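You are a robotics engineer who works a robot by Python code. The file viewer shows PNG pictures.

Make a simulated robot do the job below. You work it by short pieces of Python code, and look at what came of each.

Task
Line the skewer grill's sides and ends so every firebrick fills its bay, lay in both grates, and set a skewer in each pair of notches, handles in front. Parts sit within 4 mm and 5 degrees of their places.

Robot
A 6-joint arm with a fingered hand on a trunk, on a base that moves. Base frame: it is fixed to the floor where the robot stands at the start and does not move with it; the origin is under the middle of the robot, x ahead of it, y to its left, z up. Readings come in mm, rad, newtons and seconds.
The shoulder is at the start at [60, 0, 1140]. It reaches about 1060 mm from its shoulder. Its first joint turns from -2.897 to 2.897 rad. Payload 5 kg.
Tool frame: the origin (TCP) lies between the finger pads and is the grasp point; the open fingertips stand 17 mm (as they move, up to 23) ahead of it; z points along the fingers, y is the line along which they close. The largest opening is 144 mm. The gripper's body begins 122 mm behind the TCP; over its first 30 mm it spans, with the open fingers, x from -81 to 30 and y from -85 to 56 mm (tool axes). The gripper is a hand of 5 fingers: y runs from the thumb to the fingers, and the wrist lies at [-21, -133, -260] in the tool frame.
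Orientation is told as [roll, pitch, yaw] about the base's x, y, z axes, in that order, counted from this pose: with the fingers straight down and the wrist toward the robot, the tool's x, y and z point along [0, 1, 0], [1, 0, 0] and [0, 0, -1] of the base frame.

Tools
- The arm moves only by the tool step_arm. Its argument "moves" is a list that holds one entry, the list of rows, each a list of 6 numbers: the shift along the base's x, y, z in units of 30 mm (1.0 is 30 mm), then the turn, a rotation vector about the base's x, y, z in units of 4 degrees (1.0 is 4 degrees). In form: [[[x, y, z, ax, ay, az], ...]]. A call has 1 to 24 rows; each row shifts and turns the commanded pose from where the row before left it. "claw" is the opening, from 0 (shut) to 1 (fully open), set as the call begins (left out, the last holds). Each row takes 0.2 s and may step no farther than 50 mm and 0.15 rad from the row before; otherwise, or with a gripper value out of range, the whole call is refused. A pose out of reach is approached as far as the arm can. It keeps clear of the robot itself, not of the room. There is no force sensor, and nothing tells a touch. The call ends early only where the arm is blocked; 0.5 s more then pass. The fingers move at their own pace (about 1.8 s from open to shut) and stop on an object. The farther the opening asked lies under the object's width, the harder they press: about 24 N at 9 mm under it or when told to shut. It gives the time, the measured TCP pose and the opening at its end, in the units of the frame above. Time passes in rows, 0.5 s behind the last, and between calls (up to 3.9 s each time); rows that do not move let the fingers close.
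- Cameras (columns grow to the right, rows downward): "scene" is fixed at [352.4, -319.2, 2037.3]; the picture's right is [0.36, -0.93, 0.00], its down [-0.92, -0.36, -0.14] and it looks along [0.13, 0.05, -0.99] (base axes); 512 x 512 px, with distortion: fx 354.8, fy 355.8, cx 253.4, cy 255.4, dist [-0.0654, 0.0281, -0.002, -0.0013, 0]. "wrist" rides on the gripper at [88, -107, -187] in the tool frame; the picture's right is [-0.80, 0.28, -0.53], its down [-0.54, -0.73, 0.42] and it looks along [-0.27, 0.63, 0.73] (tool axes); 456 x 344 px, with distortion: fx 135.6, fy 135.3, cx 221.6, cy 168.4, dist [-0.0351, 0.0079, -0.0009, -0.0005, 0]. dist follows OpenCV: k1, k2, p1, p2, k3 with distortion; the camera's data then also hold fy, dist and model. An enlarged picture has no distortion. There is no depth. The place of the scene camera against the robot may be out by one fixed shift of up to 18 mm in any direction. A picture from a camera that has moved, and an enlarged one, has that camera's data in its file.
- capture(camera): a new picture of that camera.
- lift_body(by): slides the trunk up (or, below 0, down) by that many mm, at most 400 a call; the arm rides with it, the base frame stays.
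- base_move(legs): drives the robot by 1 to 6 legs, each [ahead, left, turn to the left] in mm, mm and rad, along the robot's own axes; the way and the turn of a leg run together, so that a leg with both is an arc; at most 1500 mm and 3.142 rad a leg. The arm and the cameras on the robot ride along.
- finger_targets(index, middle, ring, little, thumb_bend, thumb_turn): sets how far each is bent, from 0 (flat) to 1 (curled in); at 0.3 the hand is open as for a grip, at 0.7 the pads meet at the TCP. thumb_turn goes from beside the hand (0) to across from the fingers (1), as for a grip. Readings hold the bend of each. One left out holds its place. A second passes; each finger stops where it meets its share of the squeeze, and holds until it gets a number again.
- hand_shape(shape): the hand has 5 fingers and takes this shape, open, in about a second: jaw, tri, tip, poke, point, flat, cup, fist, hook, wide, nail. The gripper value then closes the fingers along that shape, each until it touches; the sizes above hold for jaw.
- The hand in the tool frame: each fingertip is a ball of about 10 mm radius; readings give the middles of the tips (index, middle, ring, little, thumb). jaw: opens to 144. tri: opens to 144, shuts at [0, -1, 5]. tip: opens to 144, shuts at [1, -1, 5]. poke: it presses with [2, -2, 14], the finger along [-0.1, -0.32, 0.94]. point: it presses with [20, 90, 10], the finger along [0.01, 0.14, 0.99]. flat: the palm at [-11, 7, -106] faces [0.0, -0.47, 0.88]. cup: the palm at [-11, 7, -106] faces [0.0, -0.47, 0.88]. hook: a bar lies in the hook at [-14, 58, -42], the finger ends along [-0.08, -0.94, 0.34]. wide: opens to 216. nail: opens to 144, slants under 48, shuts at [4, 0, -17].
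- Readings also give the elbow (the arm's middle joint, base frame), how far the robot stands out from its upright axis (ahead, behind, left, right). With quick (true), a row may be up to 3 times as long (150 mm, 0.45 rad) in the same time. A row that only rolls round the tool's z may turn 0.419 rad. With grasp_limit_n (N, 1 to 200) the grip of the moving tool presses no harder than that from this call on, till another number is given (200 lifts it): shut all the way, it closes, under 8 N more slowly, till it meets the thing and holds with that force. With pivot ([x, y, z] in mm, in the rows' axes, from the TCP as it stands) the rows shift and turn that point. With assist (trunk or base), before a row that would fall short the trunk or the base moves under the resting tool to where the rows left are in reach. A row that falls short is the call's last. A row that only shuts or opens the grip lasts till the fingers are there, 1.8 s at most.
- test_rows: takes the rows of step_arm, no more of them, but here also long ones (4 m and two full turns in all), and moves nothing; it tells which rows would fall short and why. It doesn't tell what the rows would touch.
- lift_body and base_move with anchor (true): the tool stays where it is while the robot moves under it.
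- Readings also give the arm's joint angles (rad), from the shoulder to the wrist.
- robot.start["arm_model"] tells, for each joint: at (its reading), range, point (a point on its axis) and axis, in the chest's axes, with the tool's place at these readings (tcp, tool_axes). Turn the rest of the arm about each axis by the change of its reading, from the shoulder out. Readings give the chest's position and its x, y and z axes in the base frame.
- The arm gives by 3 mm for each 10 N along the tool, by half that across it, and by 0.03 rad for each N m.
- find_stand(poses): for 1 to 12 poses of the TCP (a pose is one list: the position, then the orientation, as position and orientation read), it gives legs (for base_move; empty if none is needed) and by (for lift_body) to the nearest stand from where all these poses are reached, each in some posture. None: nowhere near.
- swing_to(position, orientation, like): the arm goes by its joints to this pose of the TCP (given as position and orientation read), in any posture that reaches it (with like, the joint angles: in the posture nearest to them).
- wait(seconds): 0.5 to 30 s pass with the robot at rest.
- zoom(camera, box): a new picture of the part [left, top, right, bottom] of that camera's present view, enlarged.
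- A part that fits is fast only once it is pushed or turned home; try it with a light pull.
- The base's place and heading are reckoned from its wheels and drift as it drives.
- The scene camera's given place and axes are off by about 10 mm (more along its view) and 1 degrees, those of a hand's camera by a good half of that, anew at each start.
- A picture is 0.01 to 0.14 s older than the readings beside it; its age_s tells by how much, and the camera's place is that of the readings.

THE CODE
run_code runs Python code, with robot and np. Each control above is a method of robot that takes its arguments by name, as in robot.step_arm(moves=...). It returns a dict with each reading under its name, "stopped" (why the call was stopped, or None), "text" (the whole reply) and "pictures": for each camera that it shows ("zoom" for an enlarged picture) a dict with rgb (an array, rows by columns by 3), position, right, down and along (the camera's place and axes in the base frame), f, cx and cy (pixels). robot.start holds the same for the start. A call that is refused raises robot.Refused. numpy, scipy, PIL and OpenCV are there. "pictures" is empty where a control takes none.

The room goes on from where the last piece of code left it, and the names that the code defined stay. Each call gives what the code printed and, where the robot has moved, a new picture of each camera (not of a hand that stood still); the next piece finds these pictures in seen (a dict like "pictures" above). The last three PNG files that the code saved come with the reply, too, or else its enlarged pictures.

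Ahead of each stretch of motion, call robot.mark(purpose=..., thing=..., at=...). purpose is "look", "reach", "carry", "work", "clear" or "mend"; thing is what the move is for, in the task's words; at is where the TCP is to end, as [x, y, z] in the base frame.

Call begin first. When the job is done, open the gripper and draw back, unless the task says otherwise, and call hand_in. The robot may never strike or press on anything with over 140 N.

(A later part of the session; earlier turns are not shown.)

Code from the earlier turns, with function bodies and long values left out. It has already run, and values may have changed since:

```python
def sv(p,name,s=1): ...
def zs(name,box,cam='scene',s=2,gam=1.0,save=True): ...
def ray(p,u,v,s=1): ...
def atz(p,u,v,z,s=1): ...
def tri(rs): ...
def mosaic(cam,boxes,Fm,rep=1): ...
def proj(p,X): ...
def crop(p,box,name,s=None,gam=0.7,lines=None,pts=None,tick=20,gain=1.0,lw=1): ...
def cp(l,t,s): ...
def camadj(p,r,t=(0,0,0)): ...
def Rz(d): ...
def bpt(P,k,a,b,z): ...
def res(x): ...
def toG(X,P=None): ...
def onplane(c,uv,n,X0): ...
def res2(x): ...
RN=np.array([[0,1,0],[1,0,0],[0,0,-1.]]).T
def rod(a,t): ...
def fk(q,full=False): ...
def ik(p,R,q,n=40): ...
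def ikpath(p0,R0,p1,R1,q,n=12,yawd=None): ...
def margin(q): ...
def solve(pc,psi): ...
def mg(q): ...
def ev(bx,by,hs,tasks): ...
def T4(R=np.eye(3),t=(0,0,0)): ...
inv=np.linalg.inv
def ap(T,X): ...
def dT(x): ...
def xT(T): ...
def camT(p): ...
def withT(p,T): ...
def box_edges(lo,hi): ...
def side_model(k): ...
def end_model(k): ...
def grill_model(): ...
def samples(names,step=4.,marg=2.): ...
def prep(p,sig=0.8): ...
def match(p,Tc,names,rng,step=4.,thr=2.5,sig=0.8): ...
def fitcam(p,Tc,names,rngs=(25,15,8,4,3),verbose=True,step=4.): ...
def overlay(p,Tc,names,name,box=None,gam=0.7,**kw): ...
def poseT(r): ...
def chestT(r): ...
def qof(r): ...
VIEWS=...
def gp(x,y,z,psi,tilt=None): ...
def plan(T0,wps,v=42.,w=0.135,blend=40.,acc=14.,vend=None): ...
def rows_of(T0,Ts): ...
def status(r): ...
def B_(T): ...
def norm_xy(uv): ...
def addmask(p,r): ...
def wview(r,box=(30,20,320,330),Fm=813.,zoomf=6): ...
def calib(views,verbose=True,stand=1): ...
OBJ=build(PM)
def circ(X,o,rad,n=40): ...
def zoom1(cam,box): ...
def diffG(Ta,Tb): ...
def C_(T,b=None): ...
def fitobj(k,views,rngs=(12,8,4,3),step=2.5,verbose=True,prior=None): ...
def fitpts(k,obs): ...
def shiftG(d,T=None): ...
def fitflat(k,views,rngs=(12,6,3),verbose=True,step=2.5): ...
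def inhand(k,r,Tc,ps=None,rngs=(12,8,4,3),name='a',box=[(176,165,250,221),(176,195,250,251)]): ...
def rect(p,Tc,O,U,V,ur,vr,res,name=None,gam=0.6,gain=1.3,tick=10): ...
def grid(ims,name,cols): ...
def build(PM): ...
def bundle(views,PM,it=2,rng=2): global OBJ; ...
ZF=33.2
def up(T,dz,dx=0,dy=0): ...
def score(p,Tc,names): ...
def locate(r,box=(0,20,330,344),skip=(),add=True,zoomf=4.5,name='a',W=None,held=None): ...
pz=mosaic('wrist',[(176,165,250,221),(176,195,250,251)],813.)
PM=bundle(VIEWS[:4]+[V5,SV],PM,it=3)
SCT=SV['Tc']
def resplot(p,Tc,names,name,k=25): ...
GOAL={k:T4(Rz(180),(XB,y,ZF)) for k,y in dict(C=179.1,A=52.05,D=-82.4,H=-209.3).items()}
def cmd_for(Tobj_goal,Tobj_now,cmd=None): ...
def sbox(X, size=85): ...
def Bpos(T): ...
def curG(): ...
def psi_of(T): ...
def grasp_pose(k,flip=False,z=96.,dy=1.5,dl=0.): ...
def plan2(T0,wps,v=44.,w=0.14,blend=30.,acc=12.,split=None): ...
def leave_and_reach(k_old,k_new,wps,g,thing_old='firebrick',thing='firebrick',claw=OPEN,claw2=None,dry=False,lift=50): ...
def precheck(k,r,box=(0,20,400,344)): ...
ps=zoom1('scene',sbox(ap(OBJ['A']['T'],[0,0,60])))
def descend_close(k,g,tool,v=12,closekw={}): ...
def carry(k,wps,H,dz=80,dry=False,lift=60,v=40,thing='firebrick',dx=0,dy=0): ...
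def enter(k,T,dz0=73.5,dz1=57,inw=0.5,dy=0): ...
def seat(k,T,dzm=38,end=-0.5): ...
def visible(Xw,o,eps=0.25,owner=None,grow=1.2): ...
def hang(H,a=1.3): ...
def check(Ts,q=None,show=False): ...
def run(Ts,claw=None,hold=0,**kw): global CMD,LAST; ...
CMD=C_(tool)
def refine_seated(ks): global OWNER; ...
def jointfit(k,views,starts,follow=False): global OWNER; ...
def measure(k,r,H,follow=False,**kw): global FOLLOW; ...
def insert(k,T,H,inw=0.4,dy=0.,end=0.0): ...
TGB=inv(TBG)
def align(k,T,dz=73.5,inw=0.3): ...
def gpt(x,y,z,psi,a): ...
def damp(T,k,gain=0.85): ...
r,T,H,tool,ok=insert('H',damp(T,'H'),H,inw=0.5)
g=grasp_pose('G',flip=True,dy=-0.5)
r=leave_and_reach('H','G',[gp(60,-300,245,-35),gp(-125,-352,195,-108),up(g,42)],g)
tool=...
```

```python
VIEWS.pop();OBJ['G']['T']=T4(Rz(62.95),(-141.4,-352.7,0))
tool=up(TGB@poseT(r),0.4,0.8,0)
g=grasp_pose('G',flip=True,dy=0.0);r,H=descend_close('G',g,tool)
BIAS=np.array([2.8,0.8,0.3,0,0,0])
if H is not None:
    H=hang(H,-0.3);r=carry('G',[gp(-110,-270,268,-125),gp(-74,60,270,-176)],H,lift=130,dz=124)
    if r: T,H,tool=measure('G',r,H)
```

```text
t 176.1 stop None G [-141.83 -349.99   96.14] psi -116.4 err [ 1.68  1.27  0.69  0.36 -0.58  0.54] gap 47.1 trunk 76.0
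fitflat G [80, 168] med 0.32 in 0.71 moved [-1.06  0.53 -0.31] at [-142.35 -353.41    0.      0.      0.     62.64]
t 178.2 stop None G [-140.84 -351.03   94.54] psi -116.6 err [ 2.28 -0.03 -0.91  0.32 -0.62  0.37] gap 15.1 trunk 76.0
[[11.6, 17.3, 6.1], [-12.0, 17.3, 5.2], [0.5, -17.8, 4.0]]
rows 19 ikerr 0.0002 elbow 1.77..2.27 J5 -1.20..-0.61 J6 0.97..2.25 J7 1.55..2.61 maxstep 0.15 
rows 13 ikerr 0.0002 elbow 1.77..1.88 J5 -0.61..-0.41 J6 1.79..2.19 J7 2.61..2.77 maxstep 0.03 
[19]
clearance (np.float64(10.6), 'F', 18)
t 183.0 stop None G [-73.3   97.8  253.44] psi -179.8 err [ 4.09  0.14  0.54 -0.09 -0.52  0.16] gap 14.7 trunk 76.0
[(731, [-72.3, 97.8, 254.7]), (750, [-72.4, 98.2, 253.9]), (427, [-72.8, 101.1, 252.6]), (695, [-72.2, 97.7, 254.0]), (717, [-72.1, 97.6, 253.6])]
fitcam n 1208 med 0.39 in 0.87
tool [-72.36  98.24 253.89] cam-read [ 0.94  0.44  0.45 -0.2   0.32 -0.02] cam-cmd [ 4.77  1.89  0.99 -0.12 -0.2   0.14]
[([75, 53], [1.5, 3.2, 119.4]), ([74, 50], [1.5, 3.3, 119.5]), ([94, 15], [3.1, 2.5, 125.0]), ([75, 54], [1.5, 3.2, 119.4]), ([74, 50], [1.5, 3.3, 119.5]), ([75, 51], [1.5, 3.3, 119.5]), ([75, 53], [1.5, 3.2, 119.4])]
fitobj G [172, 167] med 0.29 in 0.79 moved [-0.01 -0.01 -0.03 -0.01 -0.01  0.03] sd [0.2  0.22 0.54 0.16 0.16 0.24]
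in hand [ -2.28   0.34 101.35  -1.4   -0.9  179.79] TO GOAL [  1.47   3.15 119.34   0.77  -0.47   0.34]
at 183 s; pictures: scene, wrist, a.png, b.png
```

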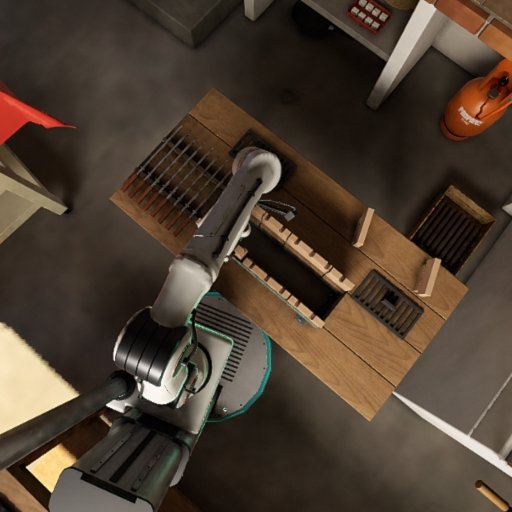

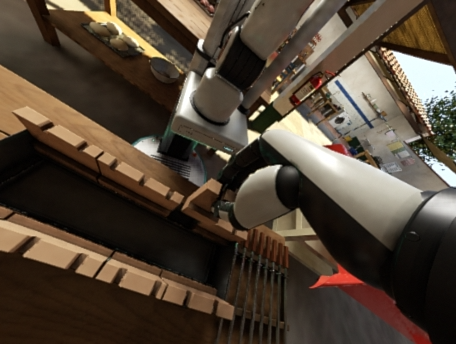

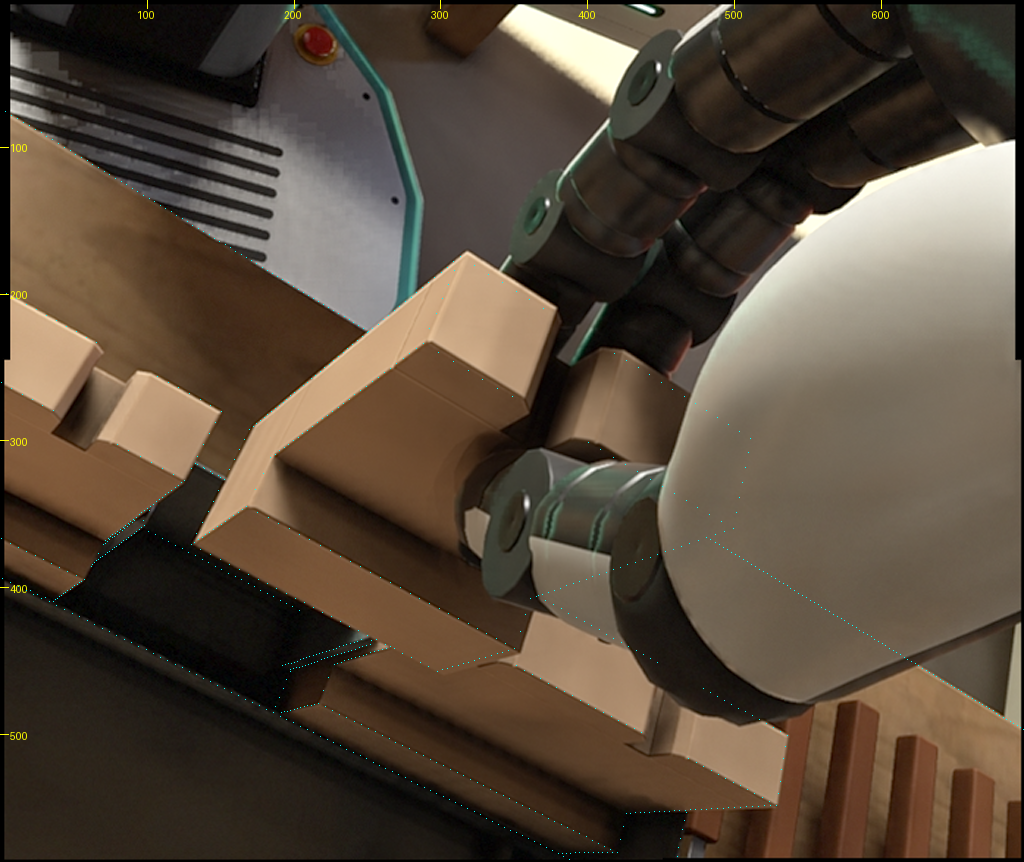

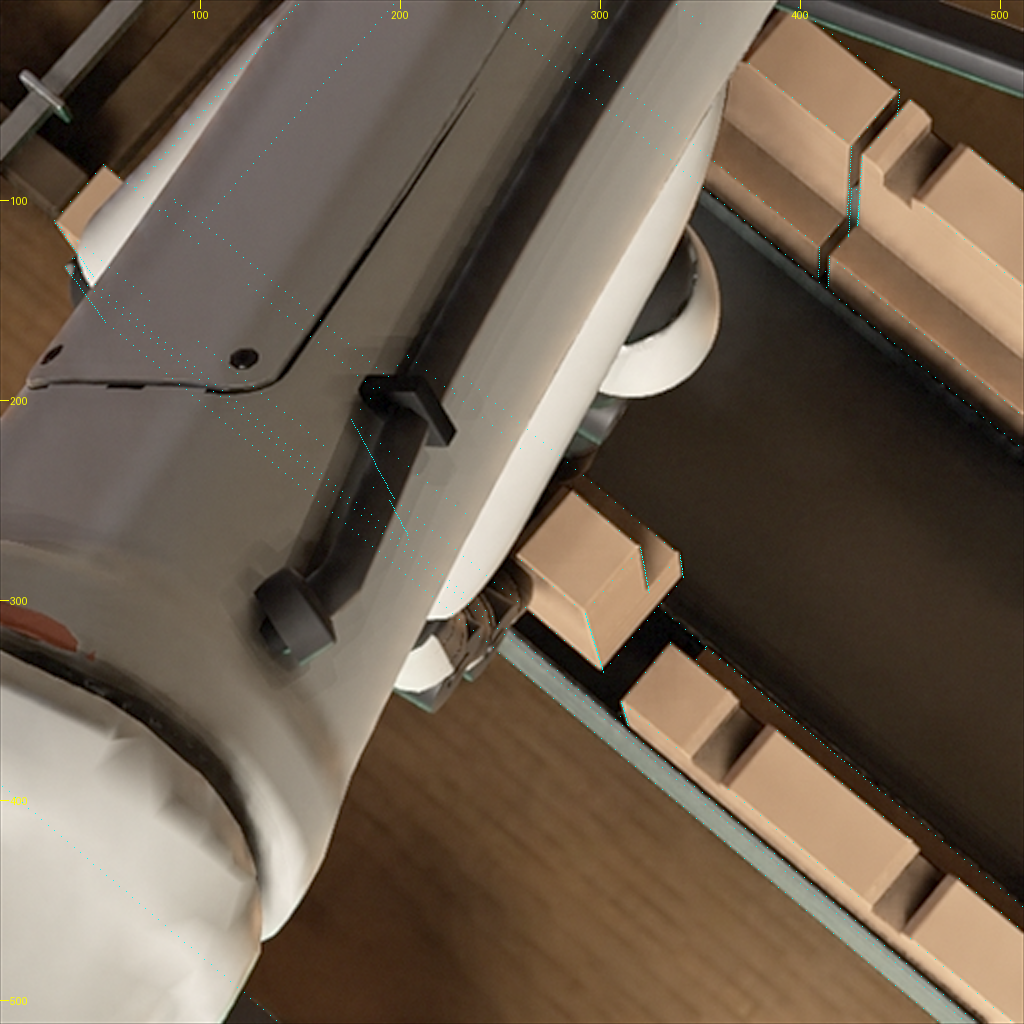

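```python
Td=damp(T,'G',0.9)
r=run(plan(CMD,[cmd_for(up(GOAL['G'],118,0.3),Td),cmd_for(up(GOAL['G'],76,0.3),Td)],v=12,acc=3,blend=1));T,H,tool=measure('G',r,H,follow=True)
d=diffG(T,GOAL['G'])
if np.abs(d[:2]).max()<2.8: r,T,H,tool,ok=insert('G',damp(T,'G'),H,inw=0.3)
```

```text
t 185.0 stop None G [-74.48  96.8  208.94] psi -180.0 err [ 3.32  0.89 -0.68 -0.27 -0.41  0.39] gap 14.7 trunk 76.0
[(724, [-73.2, 96.1, 210.9]), (734, [-73.2, 95.9, 210.1]), (433, [-73.7, 100.5, 208.9]), (736, [-73.2, 96.0, 210.1]), (736, [-73.3, 96.0, 210.0])]
fitcam n 1230 med 0.38 in 0.81
tool [-73.25  95.96 210.06] cam-read [ 1.24 -0.83  1.12 -0.04  0.43  0.03] cam-cmd [ 4.1   1.07  0.43 -0.16 -0.05  0.42]
[([73, 55], [1.1, -0.9, 80.0]), ([75, 54], [1.1, -0.9, 80.2]), ([78, 51], [1.2, -0.8, 80.4]), ([48, 32], [-3.1, 0.8, 70.8]), ([76, 53], [1.1, -0.8, 80.2]), ([49, 29], [-3.5, 0.9, 70.5]), ([76, 53], [1.1, -0.8, 80.2])]
fitobj G [170, 156] med 0.34 in 0.79 moved [ 0.03  0.05  0.14  0.04  0.04 -0.09] sd [0.2  0.29 0.63 0.21 0.18 0.31]
in hand [  -1.91   -1.22   96.64    1.85    0.7  -179.86] TO GOAL [ 1.1  -0.85 80.19  0.24  0.28 -0.05]
t 186.3 stop None G [-76.5   96.76 185.84] psi -180.0 err [ 2.08  0.08 -0.58 -0.08 -0.24  0.34] gap 14.7 trunk 76.0
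[(702, [-74.8, 96.9, 185.4]), (703, [-74.8, 96.9, 185.4]), (339, [-76.6, 98.7, 183.7]), (703, [-74.8, 96.9, 185.4]), (483, [-75.4, 98.6, 183.8])]
fitcam n 1195 med 0.41 in 0.8
tool [-74.82  96.92 185.38] cam-read [ 1.68  0.16 -0.46 -0.01  0.54  0.05] cam-cmd [ 3.62  0.9  -1.04 -0.01  0.28  0.39]
[([70, 47], [-0.2, -0.1, 56.3]), ([68, 47], [-0.1, -0.1, 56.3]), ([70, 47], [-0.2, -0.1, 56.3]), ([67, 47], [-0.1, -0.2, 56.3]), ([68, 47], [-0.1, -0.1, 56.3]), ([70, 47], [-0.2, -0.1, 56.3]), ([66, 48], [-0.1, -0.2, 56.4])]
fitobj G [159, 137] med 0.4 in 0.9 moved [ 0.04 -0.04  0.03 -0.03 -0.03  0.01] sd [0.32 0.32 0.6  0.22 0.25 0.29]
in hand [  -1.82   -1.62   95.82    1.79    0.94 -179.9 ] TO GOAL [-0.14 -0.12 56.34  0.12  0.17  0.  ]
t 188.4 stop None G [-74.15  95.6  130.04] psi 180.0 err [ 3.96 -2.13 -0.03 -0.22 -0.5   0.29] gap 12.9 trunk 76.0
[(585, [-75.1, 96.6, 130.4]), (584, [-75.1, 96.6, 130.4]), (314, [-76.9, 101.2, 127.5]), (593, [-75.4, 96.8, 129.8]), (598, [-75.6, 96.9, 129.4])]
fitcam n 1008 med 0.41 in 0.82
tool [-75.62  96.77 129.43] cam-read [-1.47  1.17 -0.61 -0.1   0.48  0.01] cam-cmd [ 2.97  0.43 -0.65 -0.15 -0.06  0.3 ]
[([48, 33], [0.1, -1.2, 0.7]), ([48, 33], [0.1, -1.2, 0.7]), ([48, 34], [0.0, -1.2, 0.7]), ([48, 33], [0.1, -1.2, 0.7]), ([48, 33], [0.0, -1.2, 0.7]), ([48, 34], [0.0, -1.2, 0.8]), ([48, 33], [0.1, -1.2, 0.7])]
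fitobj G [91, 91] med 0.18 in 0.91 moved [ 0.01  0.01  0.06  0.01  0.01 -0.01] sd [0.34 0.33 0.63 0.24 0.27 0.24]
in hand [ -1.33  -1.76  95.45  -1.42  -0.4  178.38] TO GOAL [ 0.05 -1.18  0.76 -0.36  0.02  1.61]
at 188 s; pictures: scene, wrist, a.png, b.png
```

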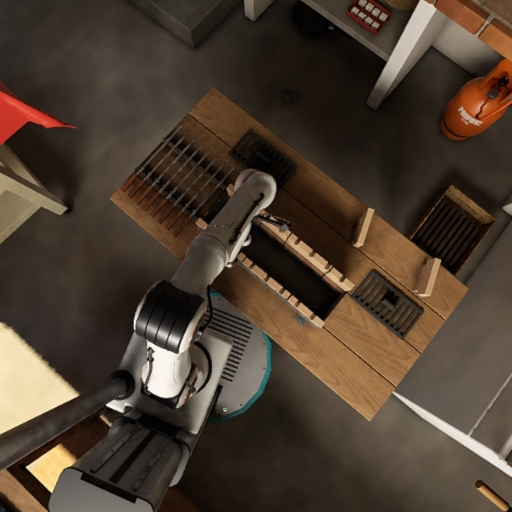

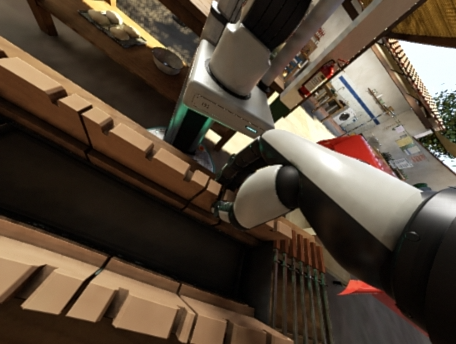

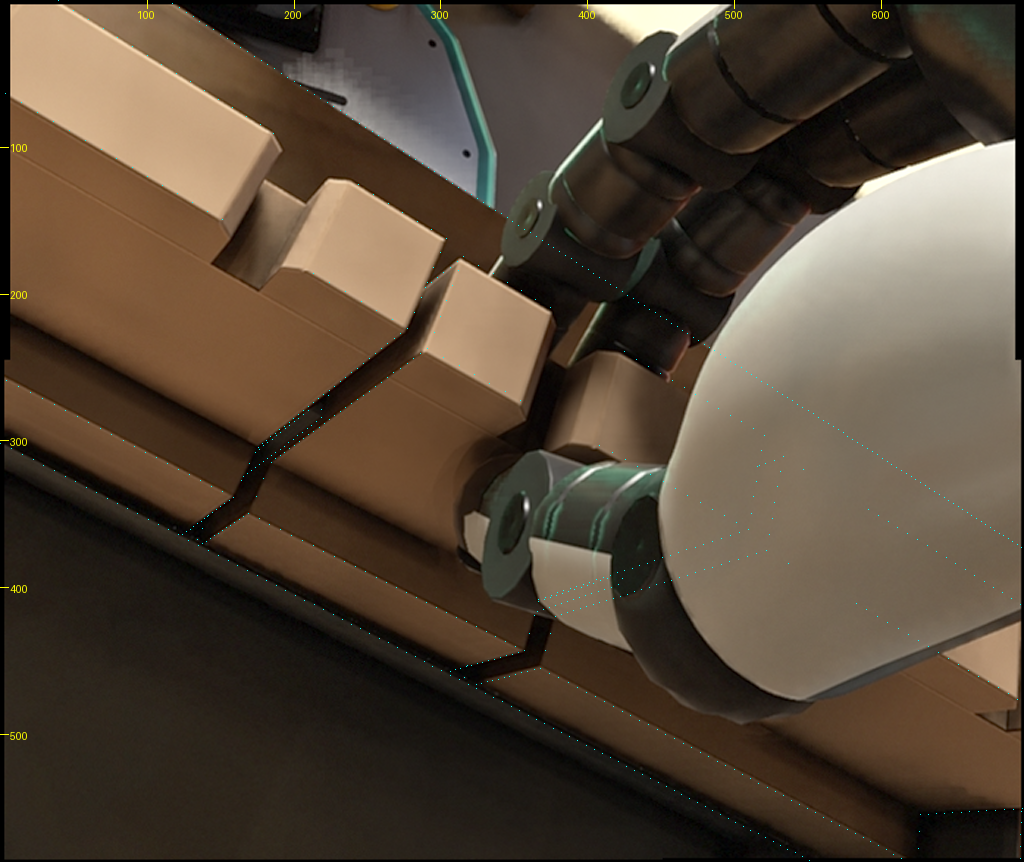

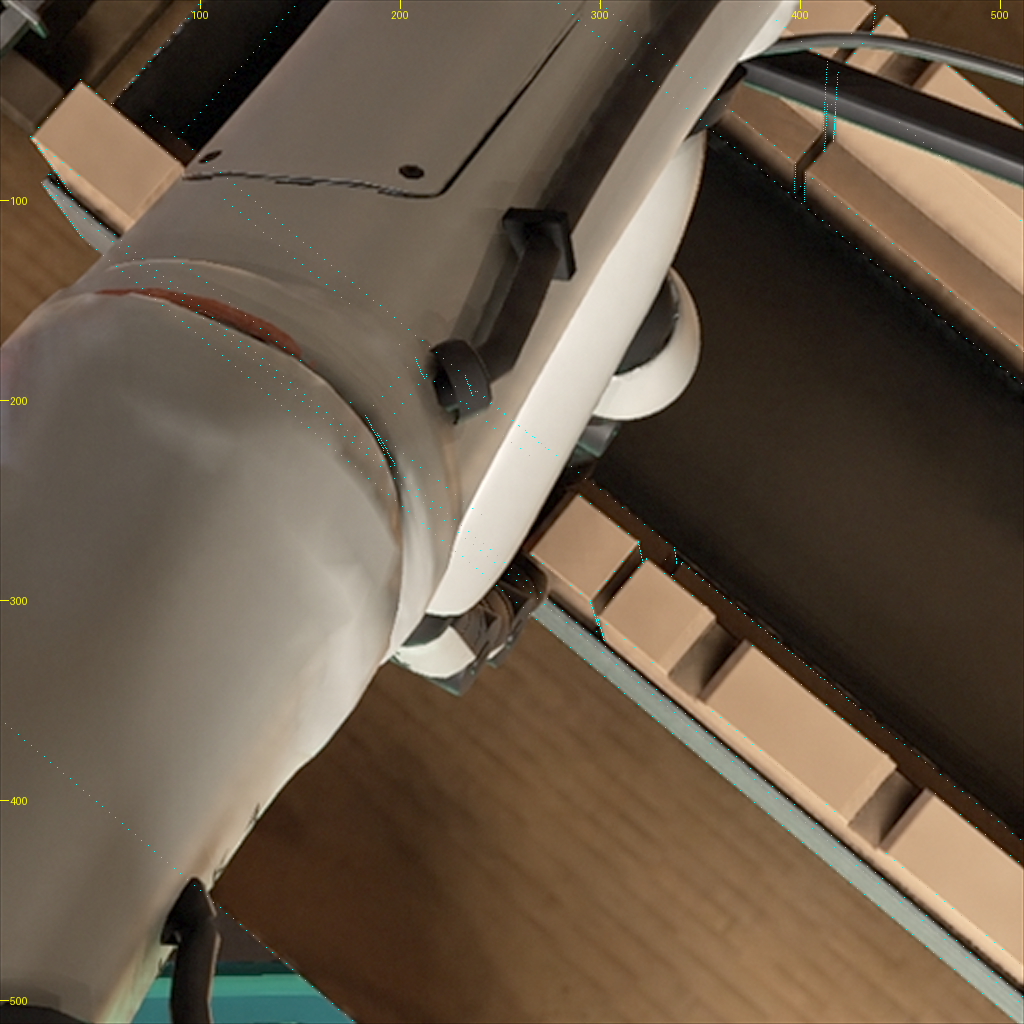

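```python
OBJ['G']['T']=GOAL['G'].copy();BIAS=np.array([3.5,0.6,0.3,0,0,0])
GOAL['I']=T4(Rz(-90),(0,241.7,ZF+0.5));GOAL['J']=T4(Rz(-90),(0,-241.7,ZF+0.5))
g=grasp_pose('I',z=89.5,dy=0.);print(psi_of(g))
r=leave_and_reach('G','I',[gp(90,-20,195,-115),gp(258,-162,170,-73),up(g,36)],g)
if r: refine_seated('CEGHBA');tool=precheck('I',r)
```

```text
-70.3732193764462
rows 22 ikerr 0.0002 elbow 1.36..1.88 J5 -1.11..-0.41 J6 1.07..2.04 J7 1.30..2.80 maxstep 0.13 
rows 4 ikerr 0.0001 elbow 1.36..1.37 J5 -1.08..-1.06 J6 1.02..1.07 J7 1.32..1.39 maxstep 0.02 
[4, 18]
t 191.0 stop None G [-70.66  96.64 172.84] psi -179.1 err [ 5.74  0.31 -1.84 -0.24 -0.32  0.18] gap 46.1 trunk 76.0
t 195.7 stop None G [ 268.5  -170.89  124.54] psi -70.2 err [ 1.85 -1.52 -0.65  0.56  0.01  0.15] gap 46.1 trunk 76.0
C 151 0.28 [-0.41 -1.05  0.    0.    0.   -0.  ]
E 99 0.48 [0.65 0.42 0.   0.   0.   0.32]
  kept
G 79 0.35 [ 0.1  -0.59  0.    0.    0.    1.52]
H 102 0.23 [-1.29  0.4   0.    0.    0.   -0.05]
B 115 0.33 [ 0.05 -0.75  0.    0.    0.   -0.54]
A 74 0.26 [ 0.02  0.14  0.    0.    0.   -0.13]
[(337, [268.9, -171.1, 123.6]), (335, [268.9, -171.1, 123.6]), (267, [269.7, -174.0, 123.0]), (335, [268.9, -171.1, 123.6]), (335, [268.9, -171.1, 123.6])]
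fitcam n 563 med 0.46 in 0.86
tool [ 268.9  -171.08  123.6 ] cam-read [ 0.4  -0.19 -0.95 -0.18 -0.13  0.17] cam-cmd [ 2.64 -1.03 -1.6   0.35  0.06  0.31]
fitflat I [189, 195] med 0.57 in 0.7 moved [-1.11 -0.62  0.63] at [ 268.8  -168.61    0.      0.      0.    -69.74]
at 196 s; pictures: scene, wrist, a.png, b.png
```

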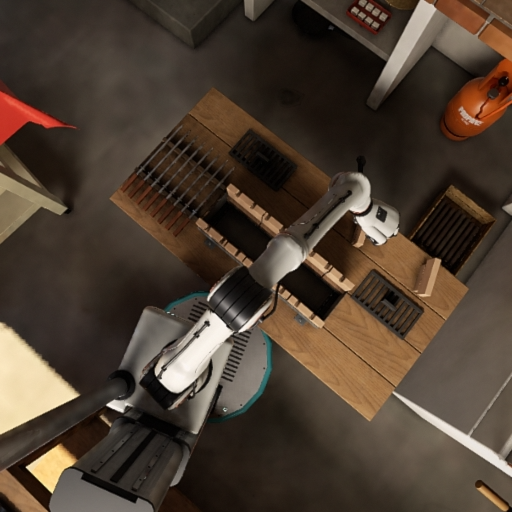

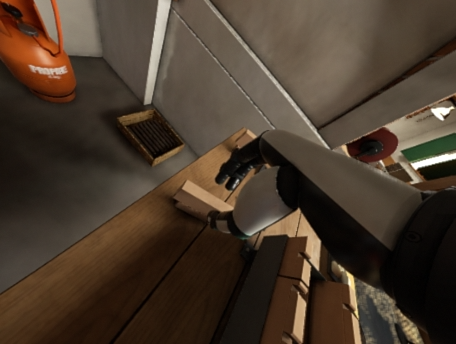

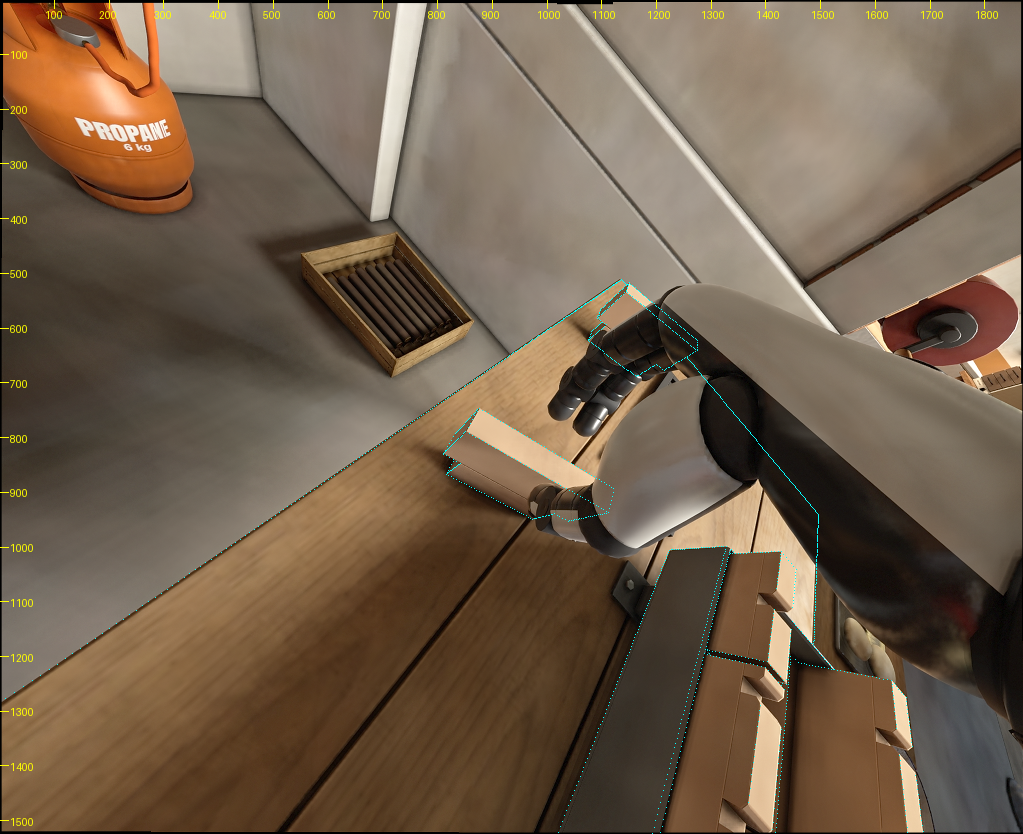

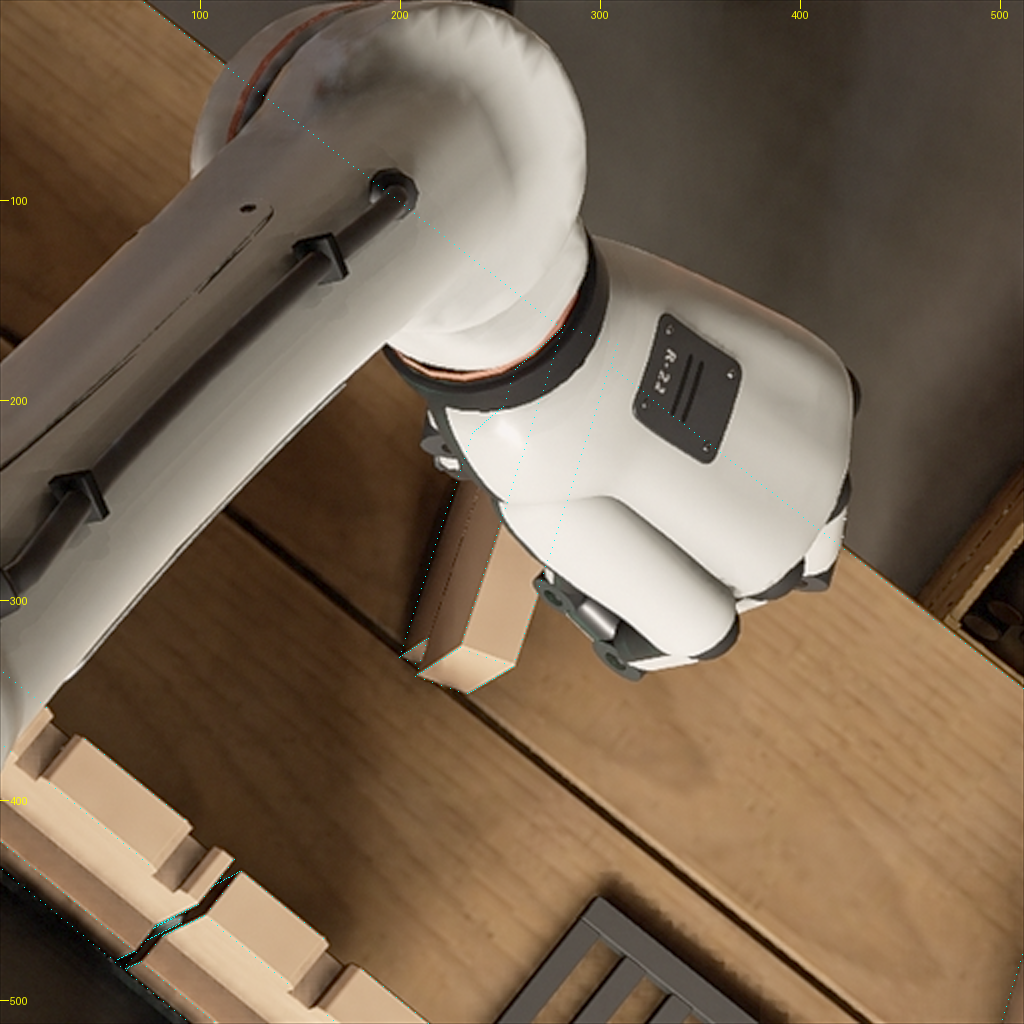

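```python
OBJ['I']['T']=T4(Rz(-70.3),(269.5,-169.2,0))
g=grasp_pose('I',z=89.5,dy=0.);r,H=descend_close('I',g,tool,v=10)
if H is not None:
    r=carry('I',[gp(200,-60,255,-75),gp(40,200,262,-88),gp(0,241,250,-90)],H,lift=110,dz=81)
    if r: T,H,tool=measure('I',r,H)
```

```text
t 197.1 stop None G [ 270.47 -168.4    91.54] psi -70.2 err [ 3.34 -1.4   0.45  0.51 -0.06  0.39] gap 46.1 trunk 76.0
fitflat I [200, 161] med 0.66 in 0.63 moved [-1.13 -0.9   0.55] at [ 268.27 -168.44    0.      0.      0.    -69.75]
t 199.0 stop None G [ 270.63 -168.55   91.34] psi -70.3 err [ 3.44 -1.6   0.25  0.51 -0.17  0.33] gap 14.8 trunk 76.0
[[12.4, 15.8, 5.5], [-12.8, 16.2, 4.7], [-0.1, -19.2, 3.6]]
rows 21 ikerr 0.0002 elbow 1.33..1.63 J5 -1.15..-1.05 J6 1.03..1.98 J7 1.19..1.85 maxstep 0.07 
rows 9 ikerr 0.0002 elbow 1.63..1.69 J5 -1.06..-0.97 J6 1.68..1.88 J7 1.85..2.01 maxstep 0.02 
[21]
clearance (np.float64(8.8), 'E', 20)
t 204.2 stop None G [ -0.72 240.97 201.31] psi -89.7 err [ 2.59 -1.02 -2.58  0.49 -0.04  0.35] gap 14.1 trunk 76.0
[(994, [-0.1, 240.1, 204.5]), (994, [-0.1, 240.1, 204.5]), (994, [-0.2, 240.1, 204.5]), (994, [-0.1, 240.1, 204.5]), (994, [-0.1, 240.1, 204.5])]
fitcam n 1834 med 0.5 in 0.79
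tool [ -0.14 240.15 204.48] cam-read [ 0.58 -0.82  3.17 -0.02 -0.11  0.06] cam-cmd [ 3.36 -0.95  0.58  0.46  0.02  0.41]
[([17, 41], [-1.6, -1.8, 76.3]), ([72, 34], [-1.5, -0.3, 77.1]), ([58, 20], [-5.7, 1.7, 83.4]), ([69, 34], [-0.9, 1.2, 81.5]), ([22, 37], [-1.6, -2.5, 75.8]), ([75, 31], [-1.0, 1.0, 80.9]), ([22, 41], [-2.1, -2.7, 73.8])]
fitobj I [158, 99] med 0.2 in 0.82 moved [-0.07  0.01  0.23 -0.02 -0.04 -0.03] sd [0.28 0.23 0.81 0.16 0.17 0.19]
in hand [-0.82 -1.88 89.69 -0.71  0.16 -0.78] TO GOAL [-1.    1.05 81.11 -0.25 -0.15  1.19]
at 204 s; pictures: scene, wrist, a.png, b.png
```

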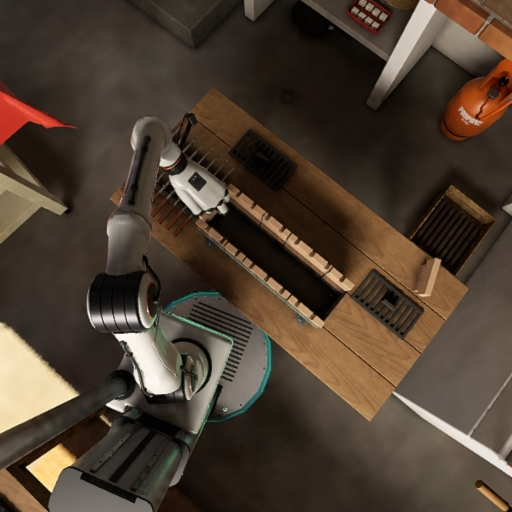

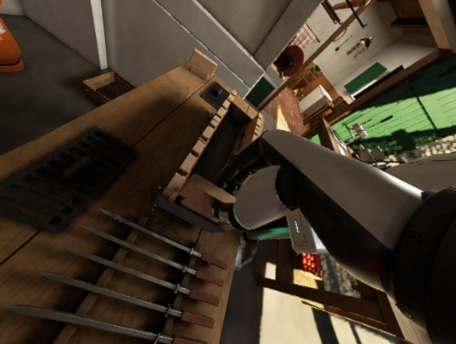

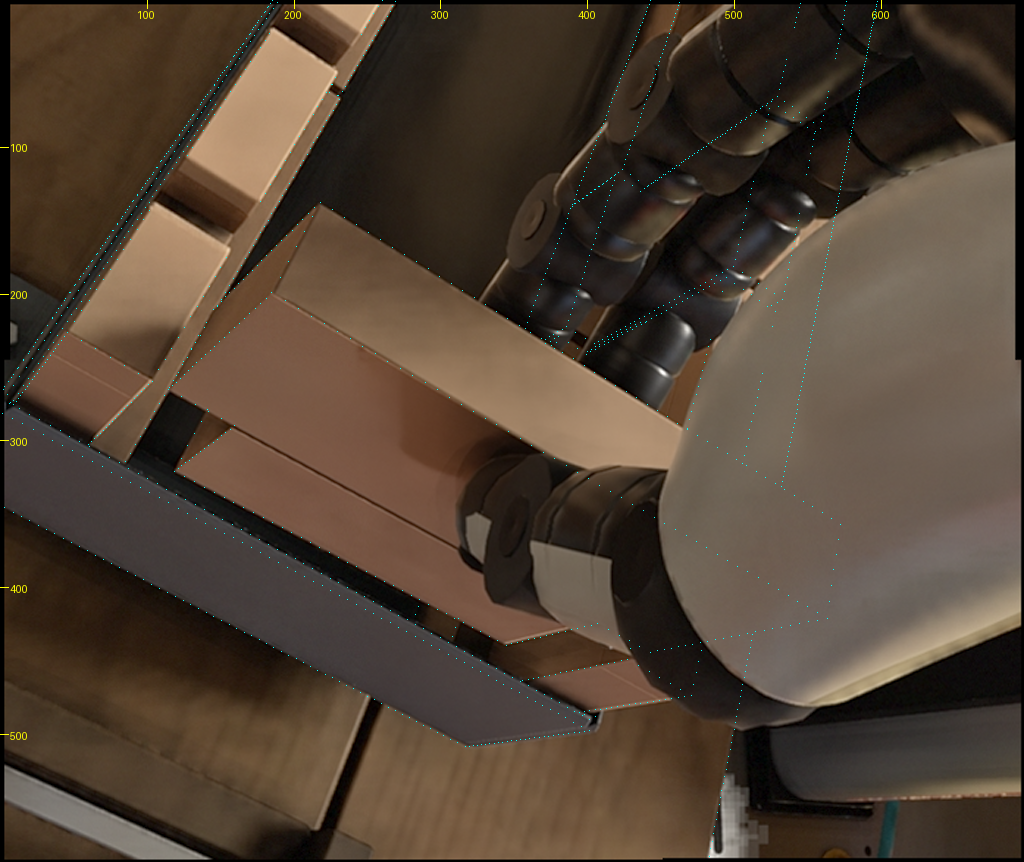

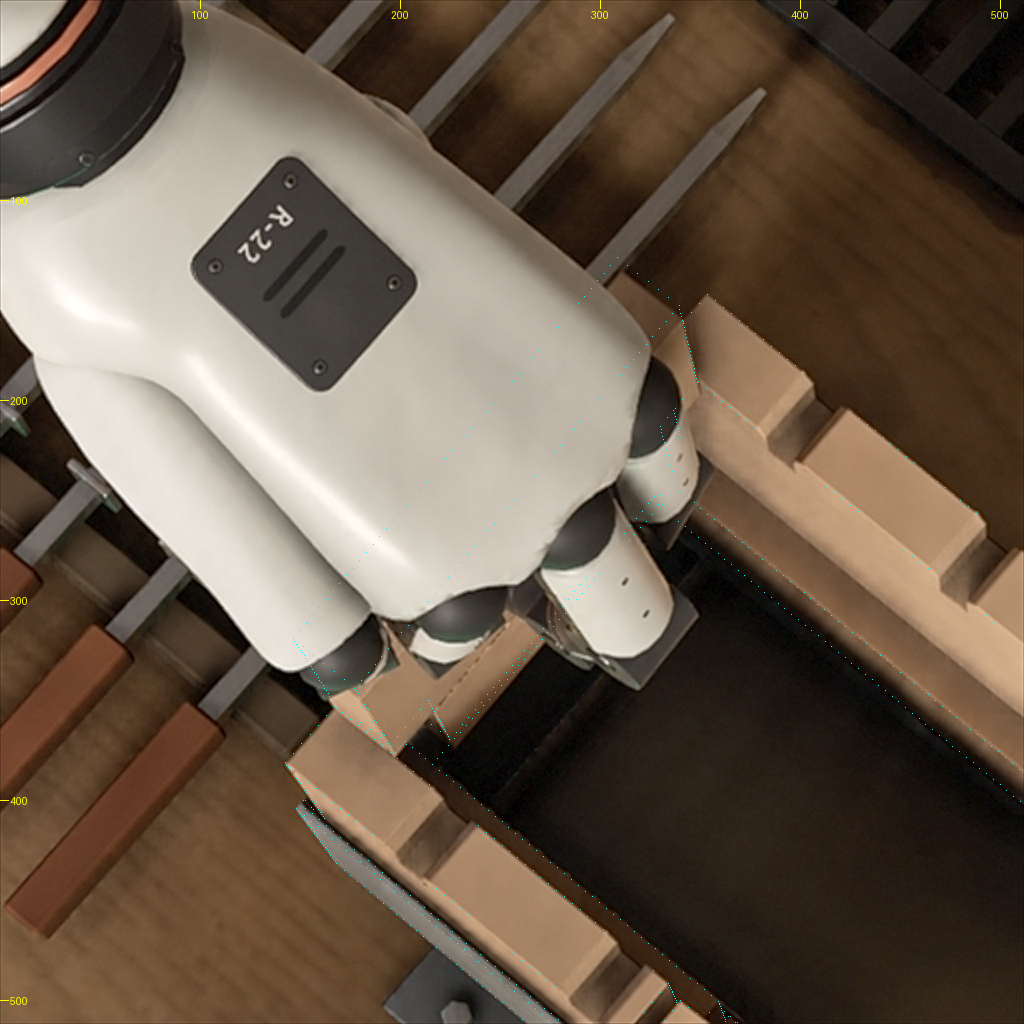

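```python
for k in 'ABCDEFGH':
    OBJ[k]['T'][2,3]=33.95;GOAL[k][2,3]=33.95
for k in 'IJ':GOAL[k][2,3]=33.95
refine_seated('CEGHBADF')
VIEWS.pop();W,Tw,tool=locate(r,box=(0,20,330,344),skip=['I'],name='c')
c1=cp(0,0,1024/max(pz['rgb'].shape[:2]));c2=cp(0,0,2);t,L,Lf,He,hs=PM['te']/2,PM['Le']/2,PM['Lf']/2,PM['He'],PM['hs']
fitpts('I',[(pz,Tw,(-t,L,He),c1(273,294)),(pz,Tw,(t,L,He),c1(320,204)),(pz,Tw,(-t,L,hs),c1(170,390)),(pz,Tw,(-t,Lf,0),c1(175,470)),(pz,Tw,(-t,-Lf,0),c1(506,643)),(pz,Tw,(-t,Lf,hs),c1(231,427)),
 (ps,SCT,(-t,L,He),c2(624,273)),(ps,SCT,(t,-L,hs),c2(396,756)),(ps,SCT,(t,-Lf,0),c2(455,747))])
print(diffG(OBJ['I']['T'],GOAL['I']));OWNER='I';T=fitobj('I',[(pz,Tw),(ps,SCT)],rngs=(3,2));OWNER=None;print(diffG(T,GOAL['I']));H=inv(tool)@T;print(xT(H@T4(RN.T)))
overlay(pz,Tw,list(OBJ),'a',gain=1.3,box=(0,100,500,520));overlay(ps,SCT,list(OBJ),'b',gain=1.3,box=(130,110,400,420))
```

```text
C 120 0.23 [-0.65 -1.18  0.    0.    0.    0.04]
E 94 0.44 [0.65 0.34 0.   0.   0.   0.3 ]
G 81 0.45 [ 0.06 -0.58  0.    0.    0.    1.51]
H 103 0.24 [-1.42  0.49  0.    0.    0.    0.02]
B 115 0.41 [ 0.01 -0.71  0.    0.    0.   -0.56]
A 122 0.18 [-0.16  0.04  0.    0.    0.   -0.13]
D 148 0.29 [0.03 0.29 0.   0.   0.   0.09]
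F 135 0.39 [ 0.13 -0.34  0.    0.    0.    0.63]
[(1022, [-0.5, 240.1, 204.3]), (1020, [-0.5, 240.1, 204.3]), (1024, [-0.5, 240.1, 204.3]), (1023, [-0.5, 240.1, 204.3]), (1023, [-0.5, 240.1, 204.3])]
fitcam n 1844 med 0.5 in 0.84
tool [ -0.52 240.11 204.32] cam-read [ 0.21 -0.85  3.01 -0.01 -0.16  0.07] cam-cmd [ 2.98 -0.99  0.42  0.47 -0.04  0.42]
[ 1.34 -1.15 -3.93  0.    0.51  0.22] [-0.43 -0.71 -0.76  0.03 -0.34  0.07 -0.08  1.18 -2.02 -0.65  2.75 -1.04 -1.25 -0.97 -0.44  0.3  -0.9   1.07]
[-2.11 -0.33 76.93  0.27 -0.15  1.41]
fitobj I [160, 153] med 0.37 in 0.85 moved [-0.02  0.33 -0.13  0.11 -0.   -0.11] sd [0.17 0.21 0.41 0.15 0.14 0.17]
[-1.78 -0.3  76.81  0.26 -0.25  1.3 ]
[-1.32 -0.53 93.57 -0.21  0.21 -0.88]
at 204 s; pictures: c.png, a.png, b.png
```

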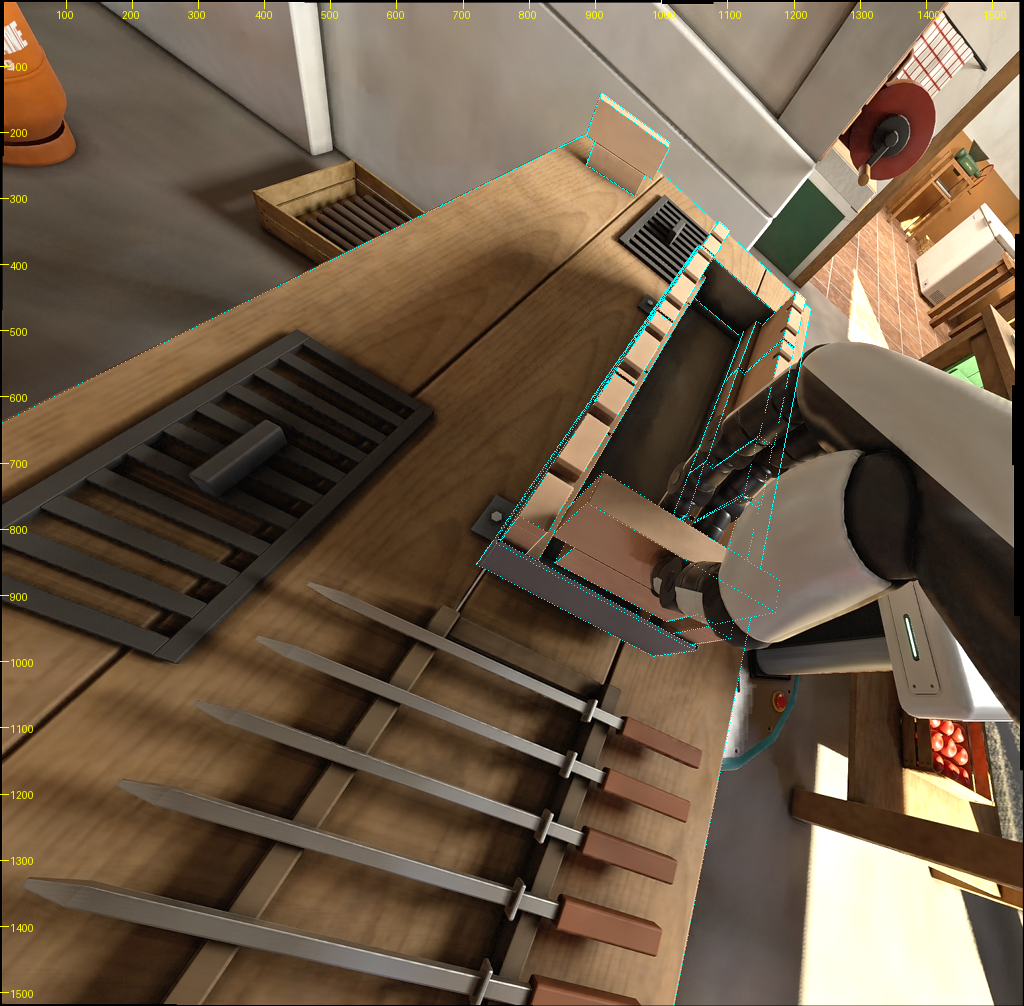

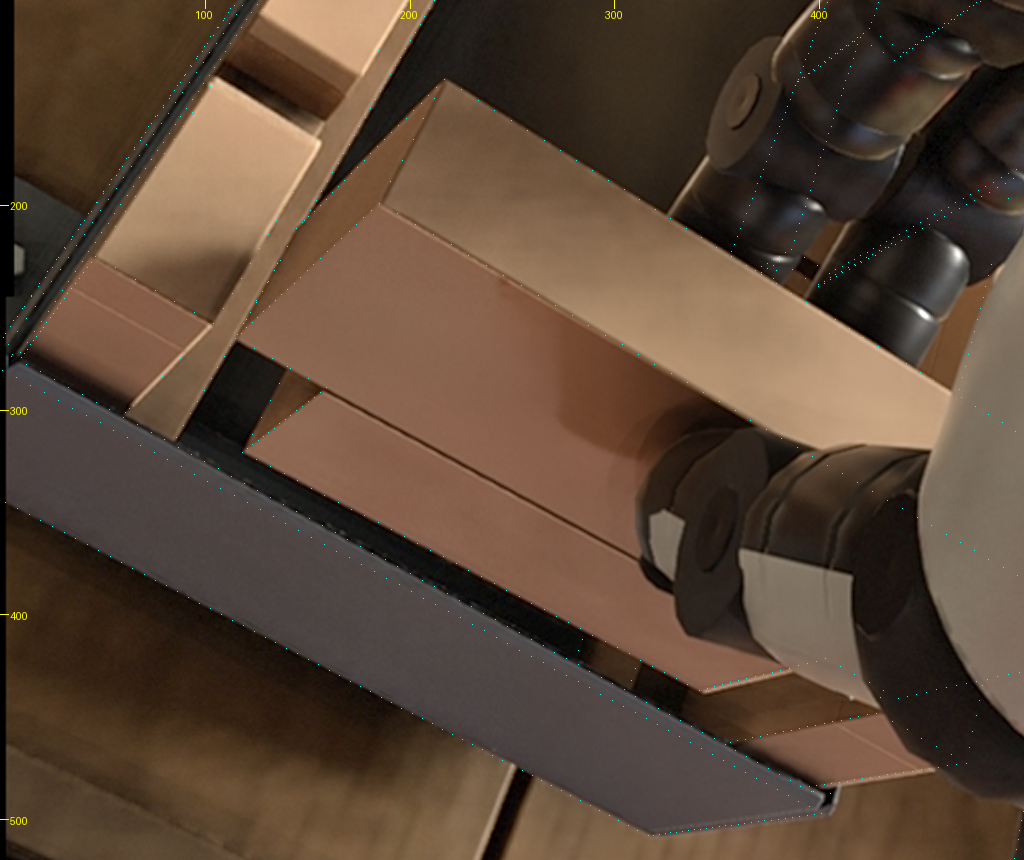

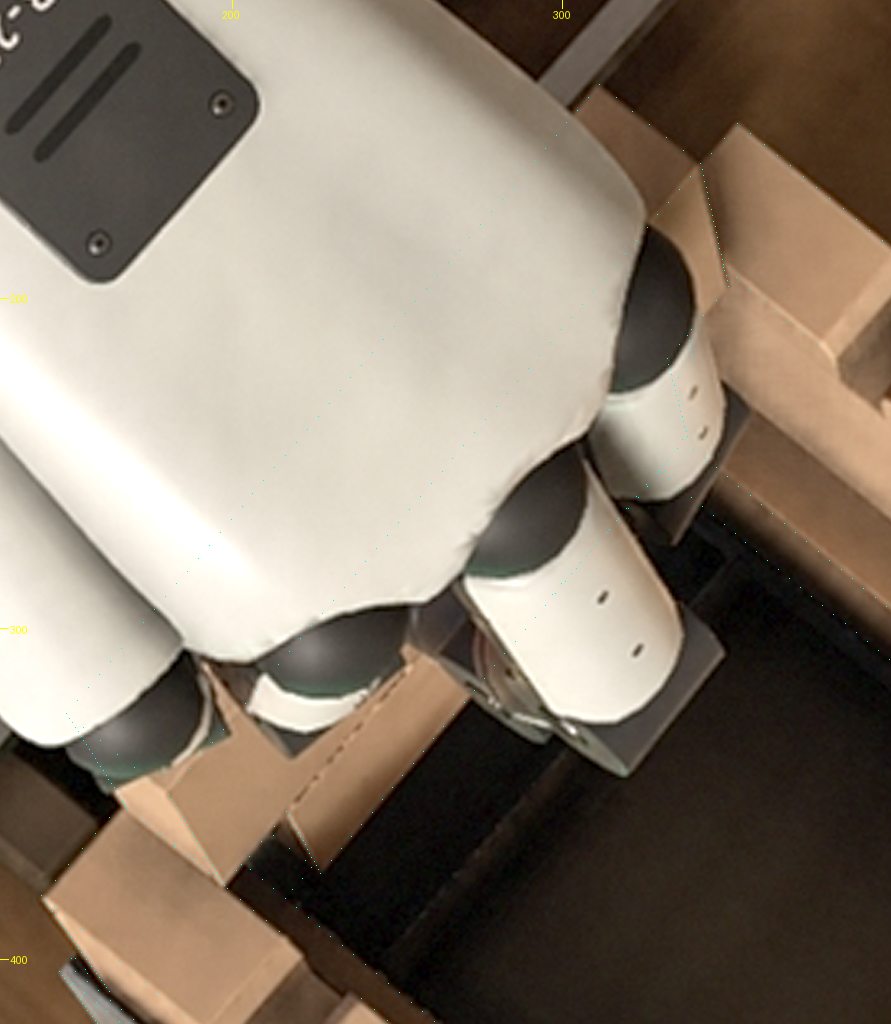

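```python
GOAL['I'][0,3]=-0.15
r=run(plan(CMD,[cmd_for(up(GOAL['I'],75,0,-0.4),damp(T,'I',0.9))],v=6,acc=4));T,H,tool=measure('I',r,H,follow=True)
```

```text
t 204.8 stop None G [  1.61 241.55 201.01] psi -91.3 err [ 3.1  -0.94 -1.09  0.29  0.12  0.04] gap 14.1 trunk 76.0
[(1050, [1.4, 240.8, 203.2]), (1051, [1.4, 240.8, 203.2]), (1025, [1.1, 240.8, 202.6]), (1051, [1.5, 240.8, 203.2]), (1051, [1.4, 240.8, 203.2])]
fitcam n 1823 med 0.44 in 0.79
tool [  1.46 240.84 203.22] cam-read [-0.16 -0.71  2.21  0.08 -0.06  0.08] cam-cmd [ 3.08 -0.6   1.12  0.32  0.15  0.12]
[([73, 46], [-0.3, -0.1, 75.5]), ([73, 46], [-0.3, -0.1, 75.5]), ([73, 46], [-0.3, -0.1, 75.5]), ([73, 46], [-0.3, -0.1, 75.5]), ([73, 46], [-0.3, -0.1, 75.5]), ([52, 38], [1.8, 4.5, 75.4]), ([73, 46], [-0.3, -0.1, 75.5])]
fitobj I [159, 159] med 0.36 in 0.81 moved [-0. -0.  0. -0.  0.  0.] sd [0.16 0.2  0.39 0.14 0.15 0.16]
in hand [-1.28 -0.62 93.76 -0.08  0.25 -0.87] TO GOAL [-0.33 -0.12 75.53 -0.03  0.16 -0.31]
at 205 s; pictures: scene, wrist, a.png, b.png
```

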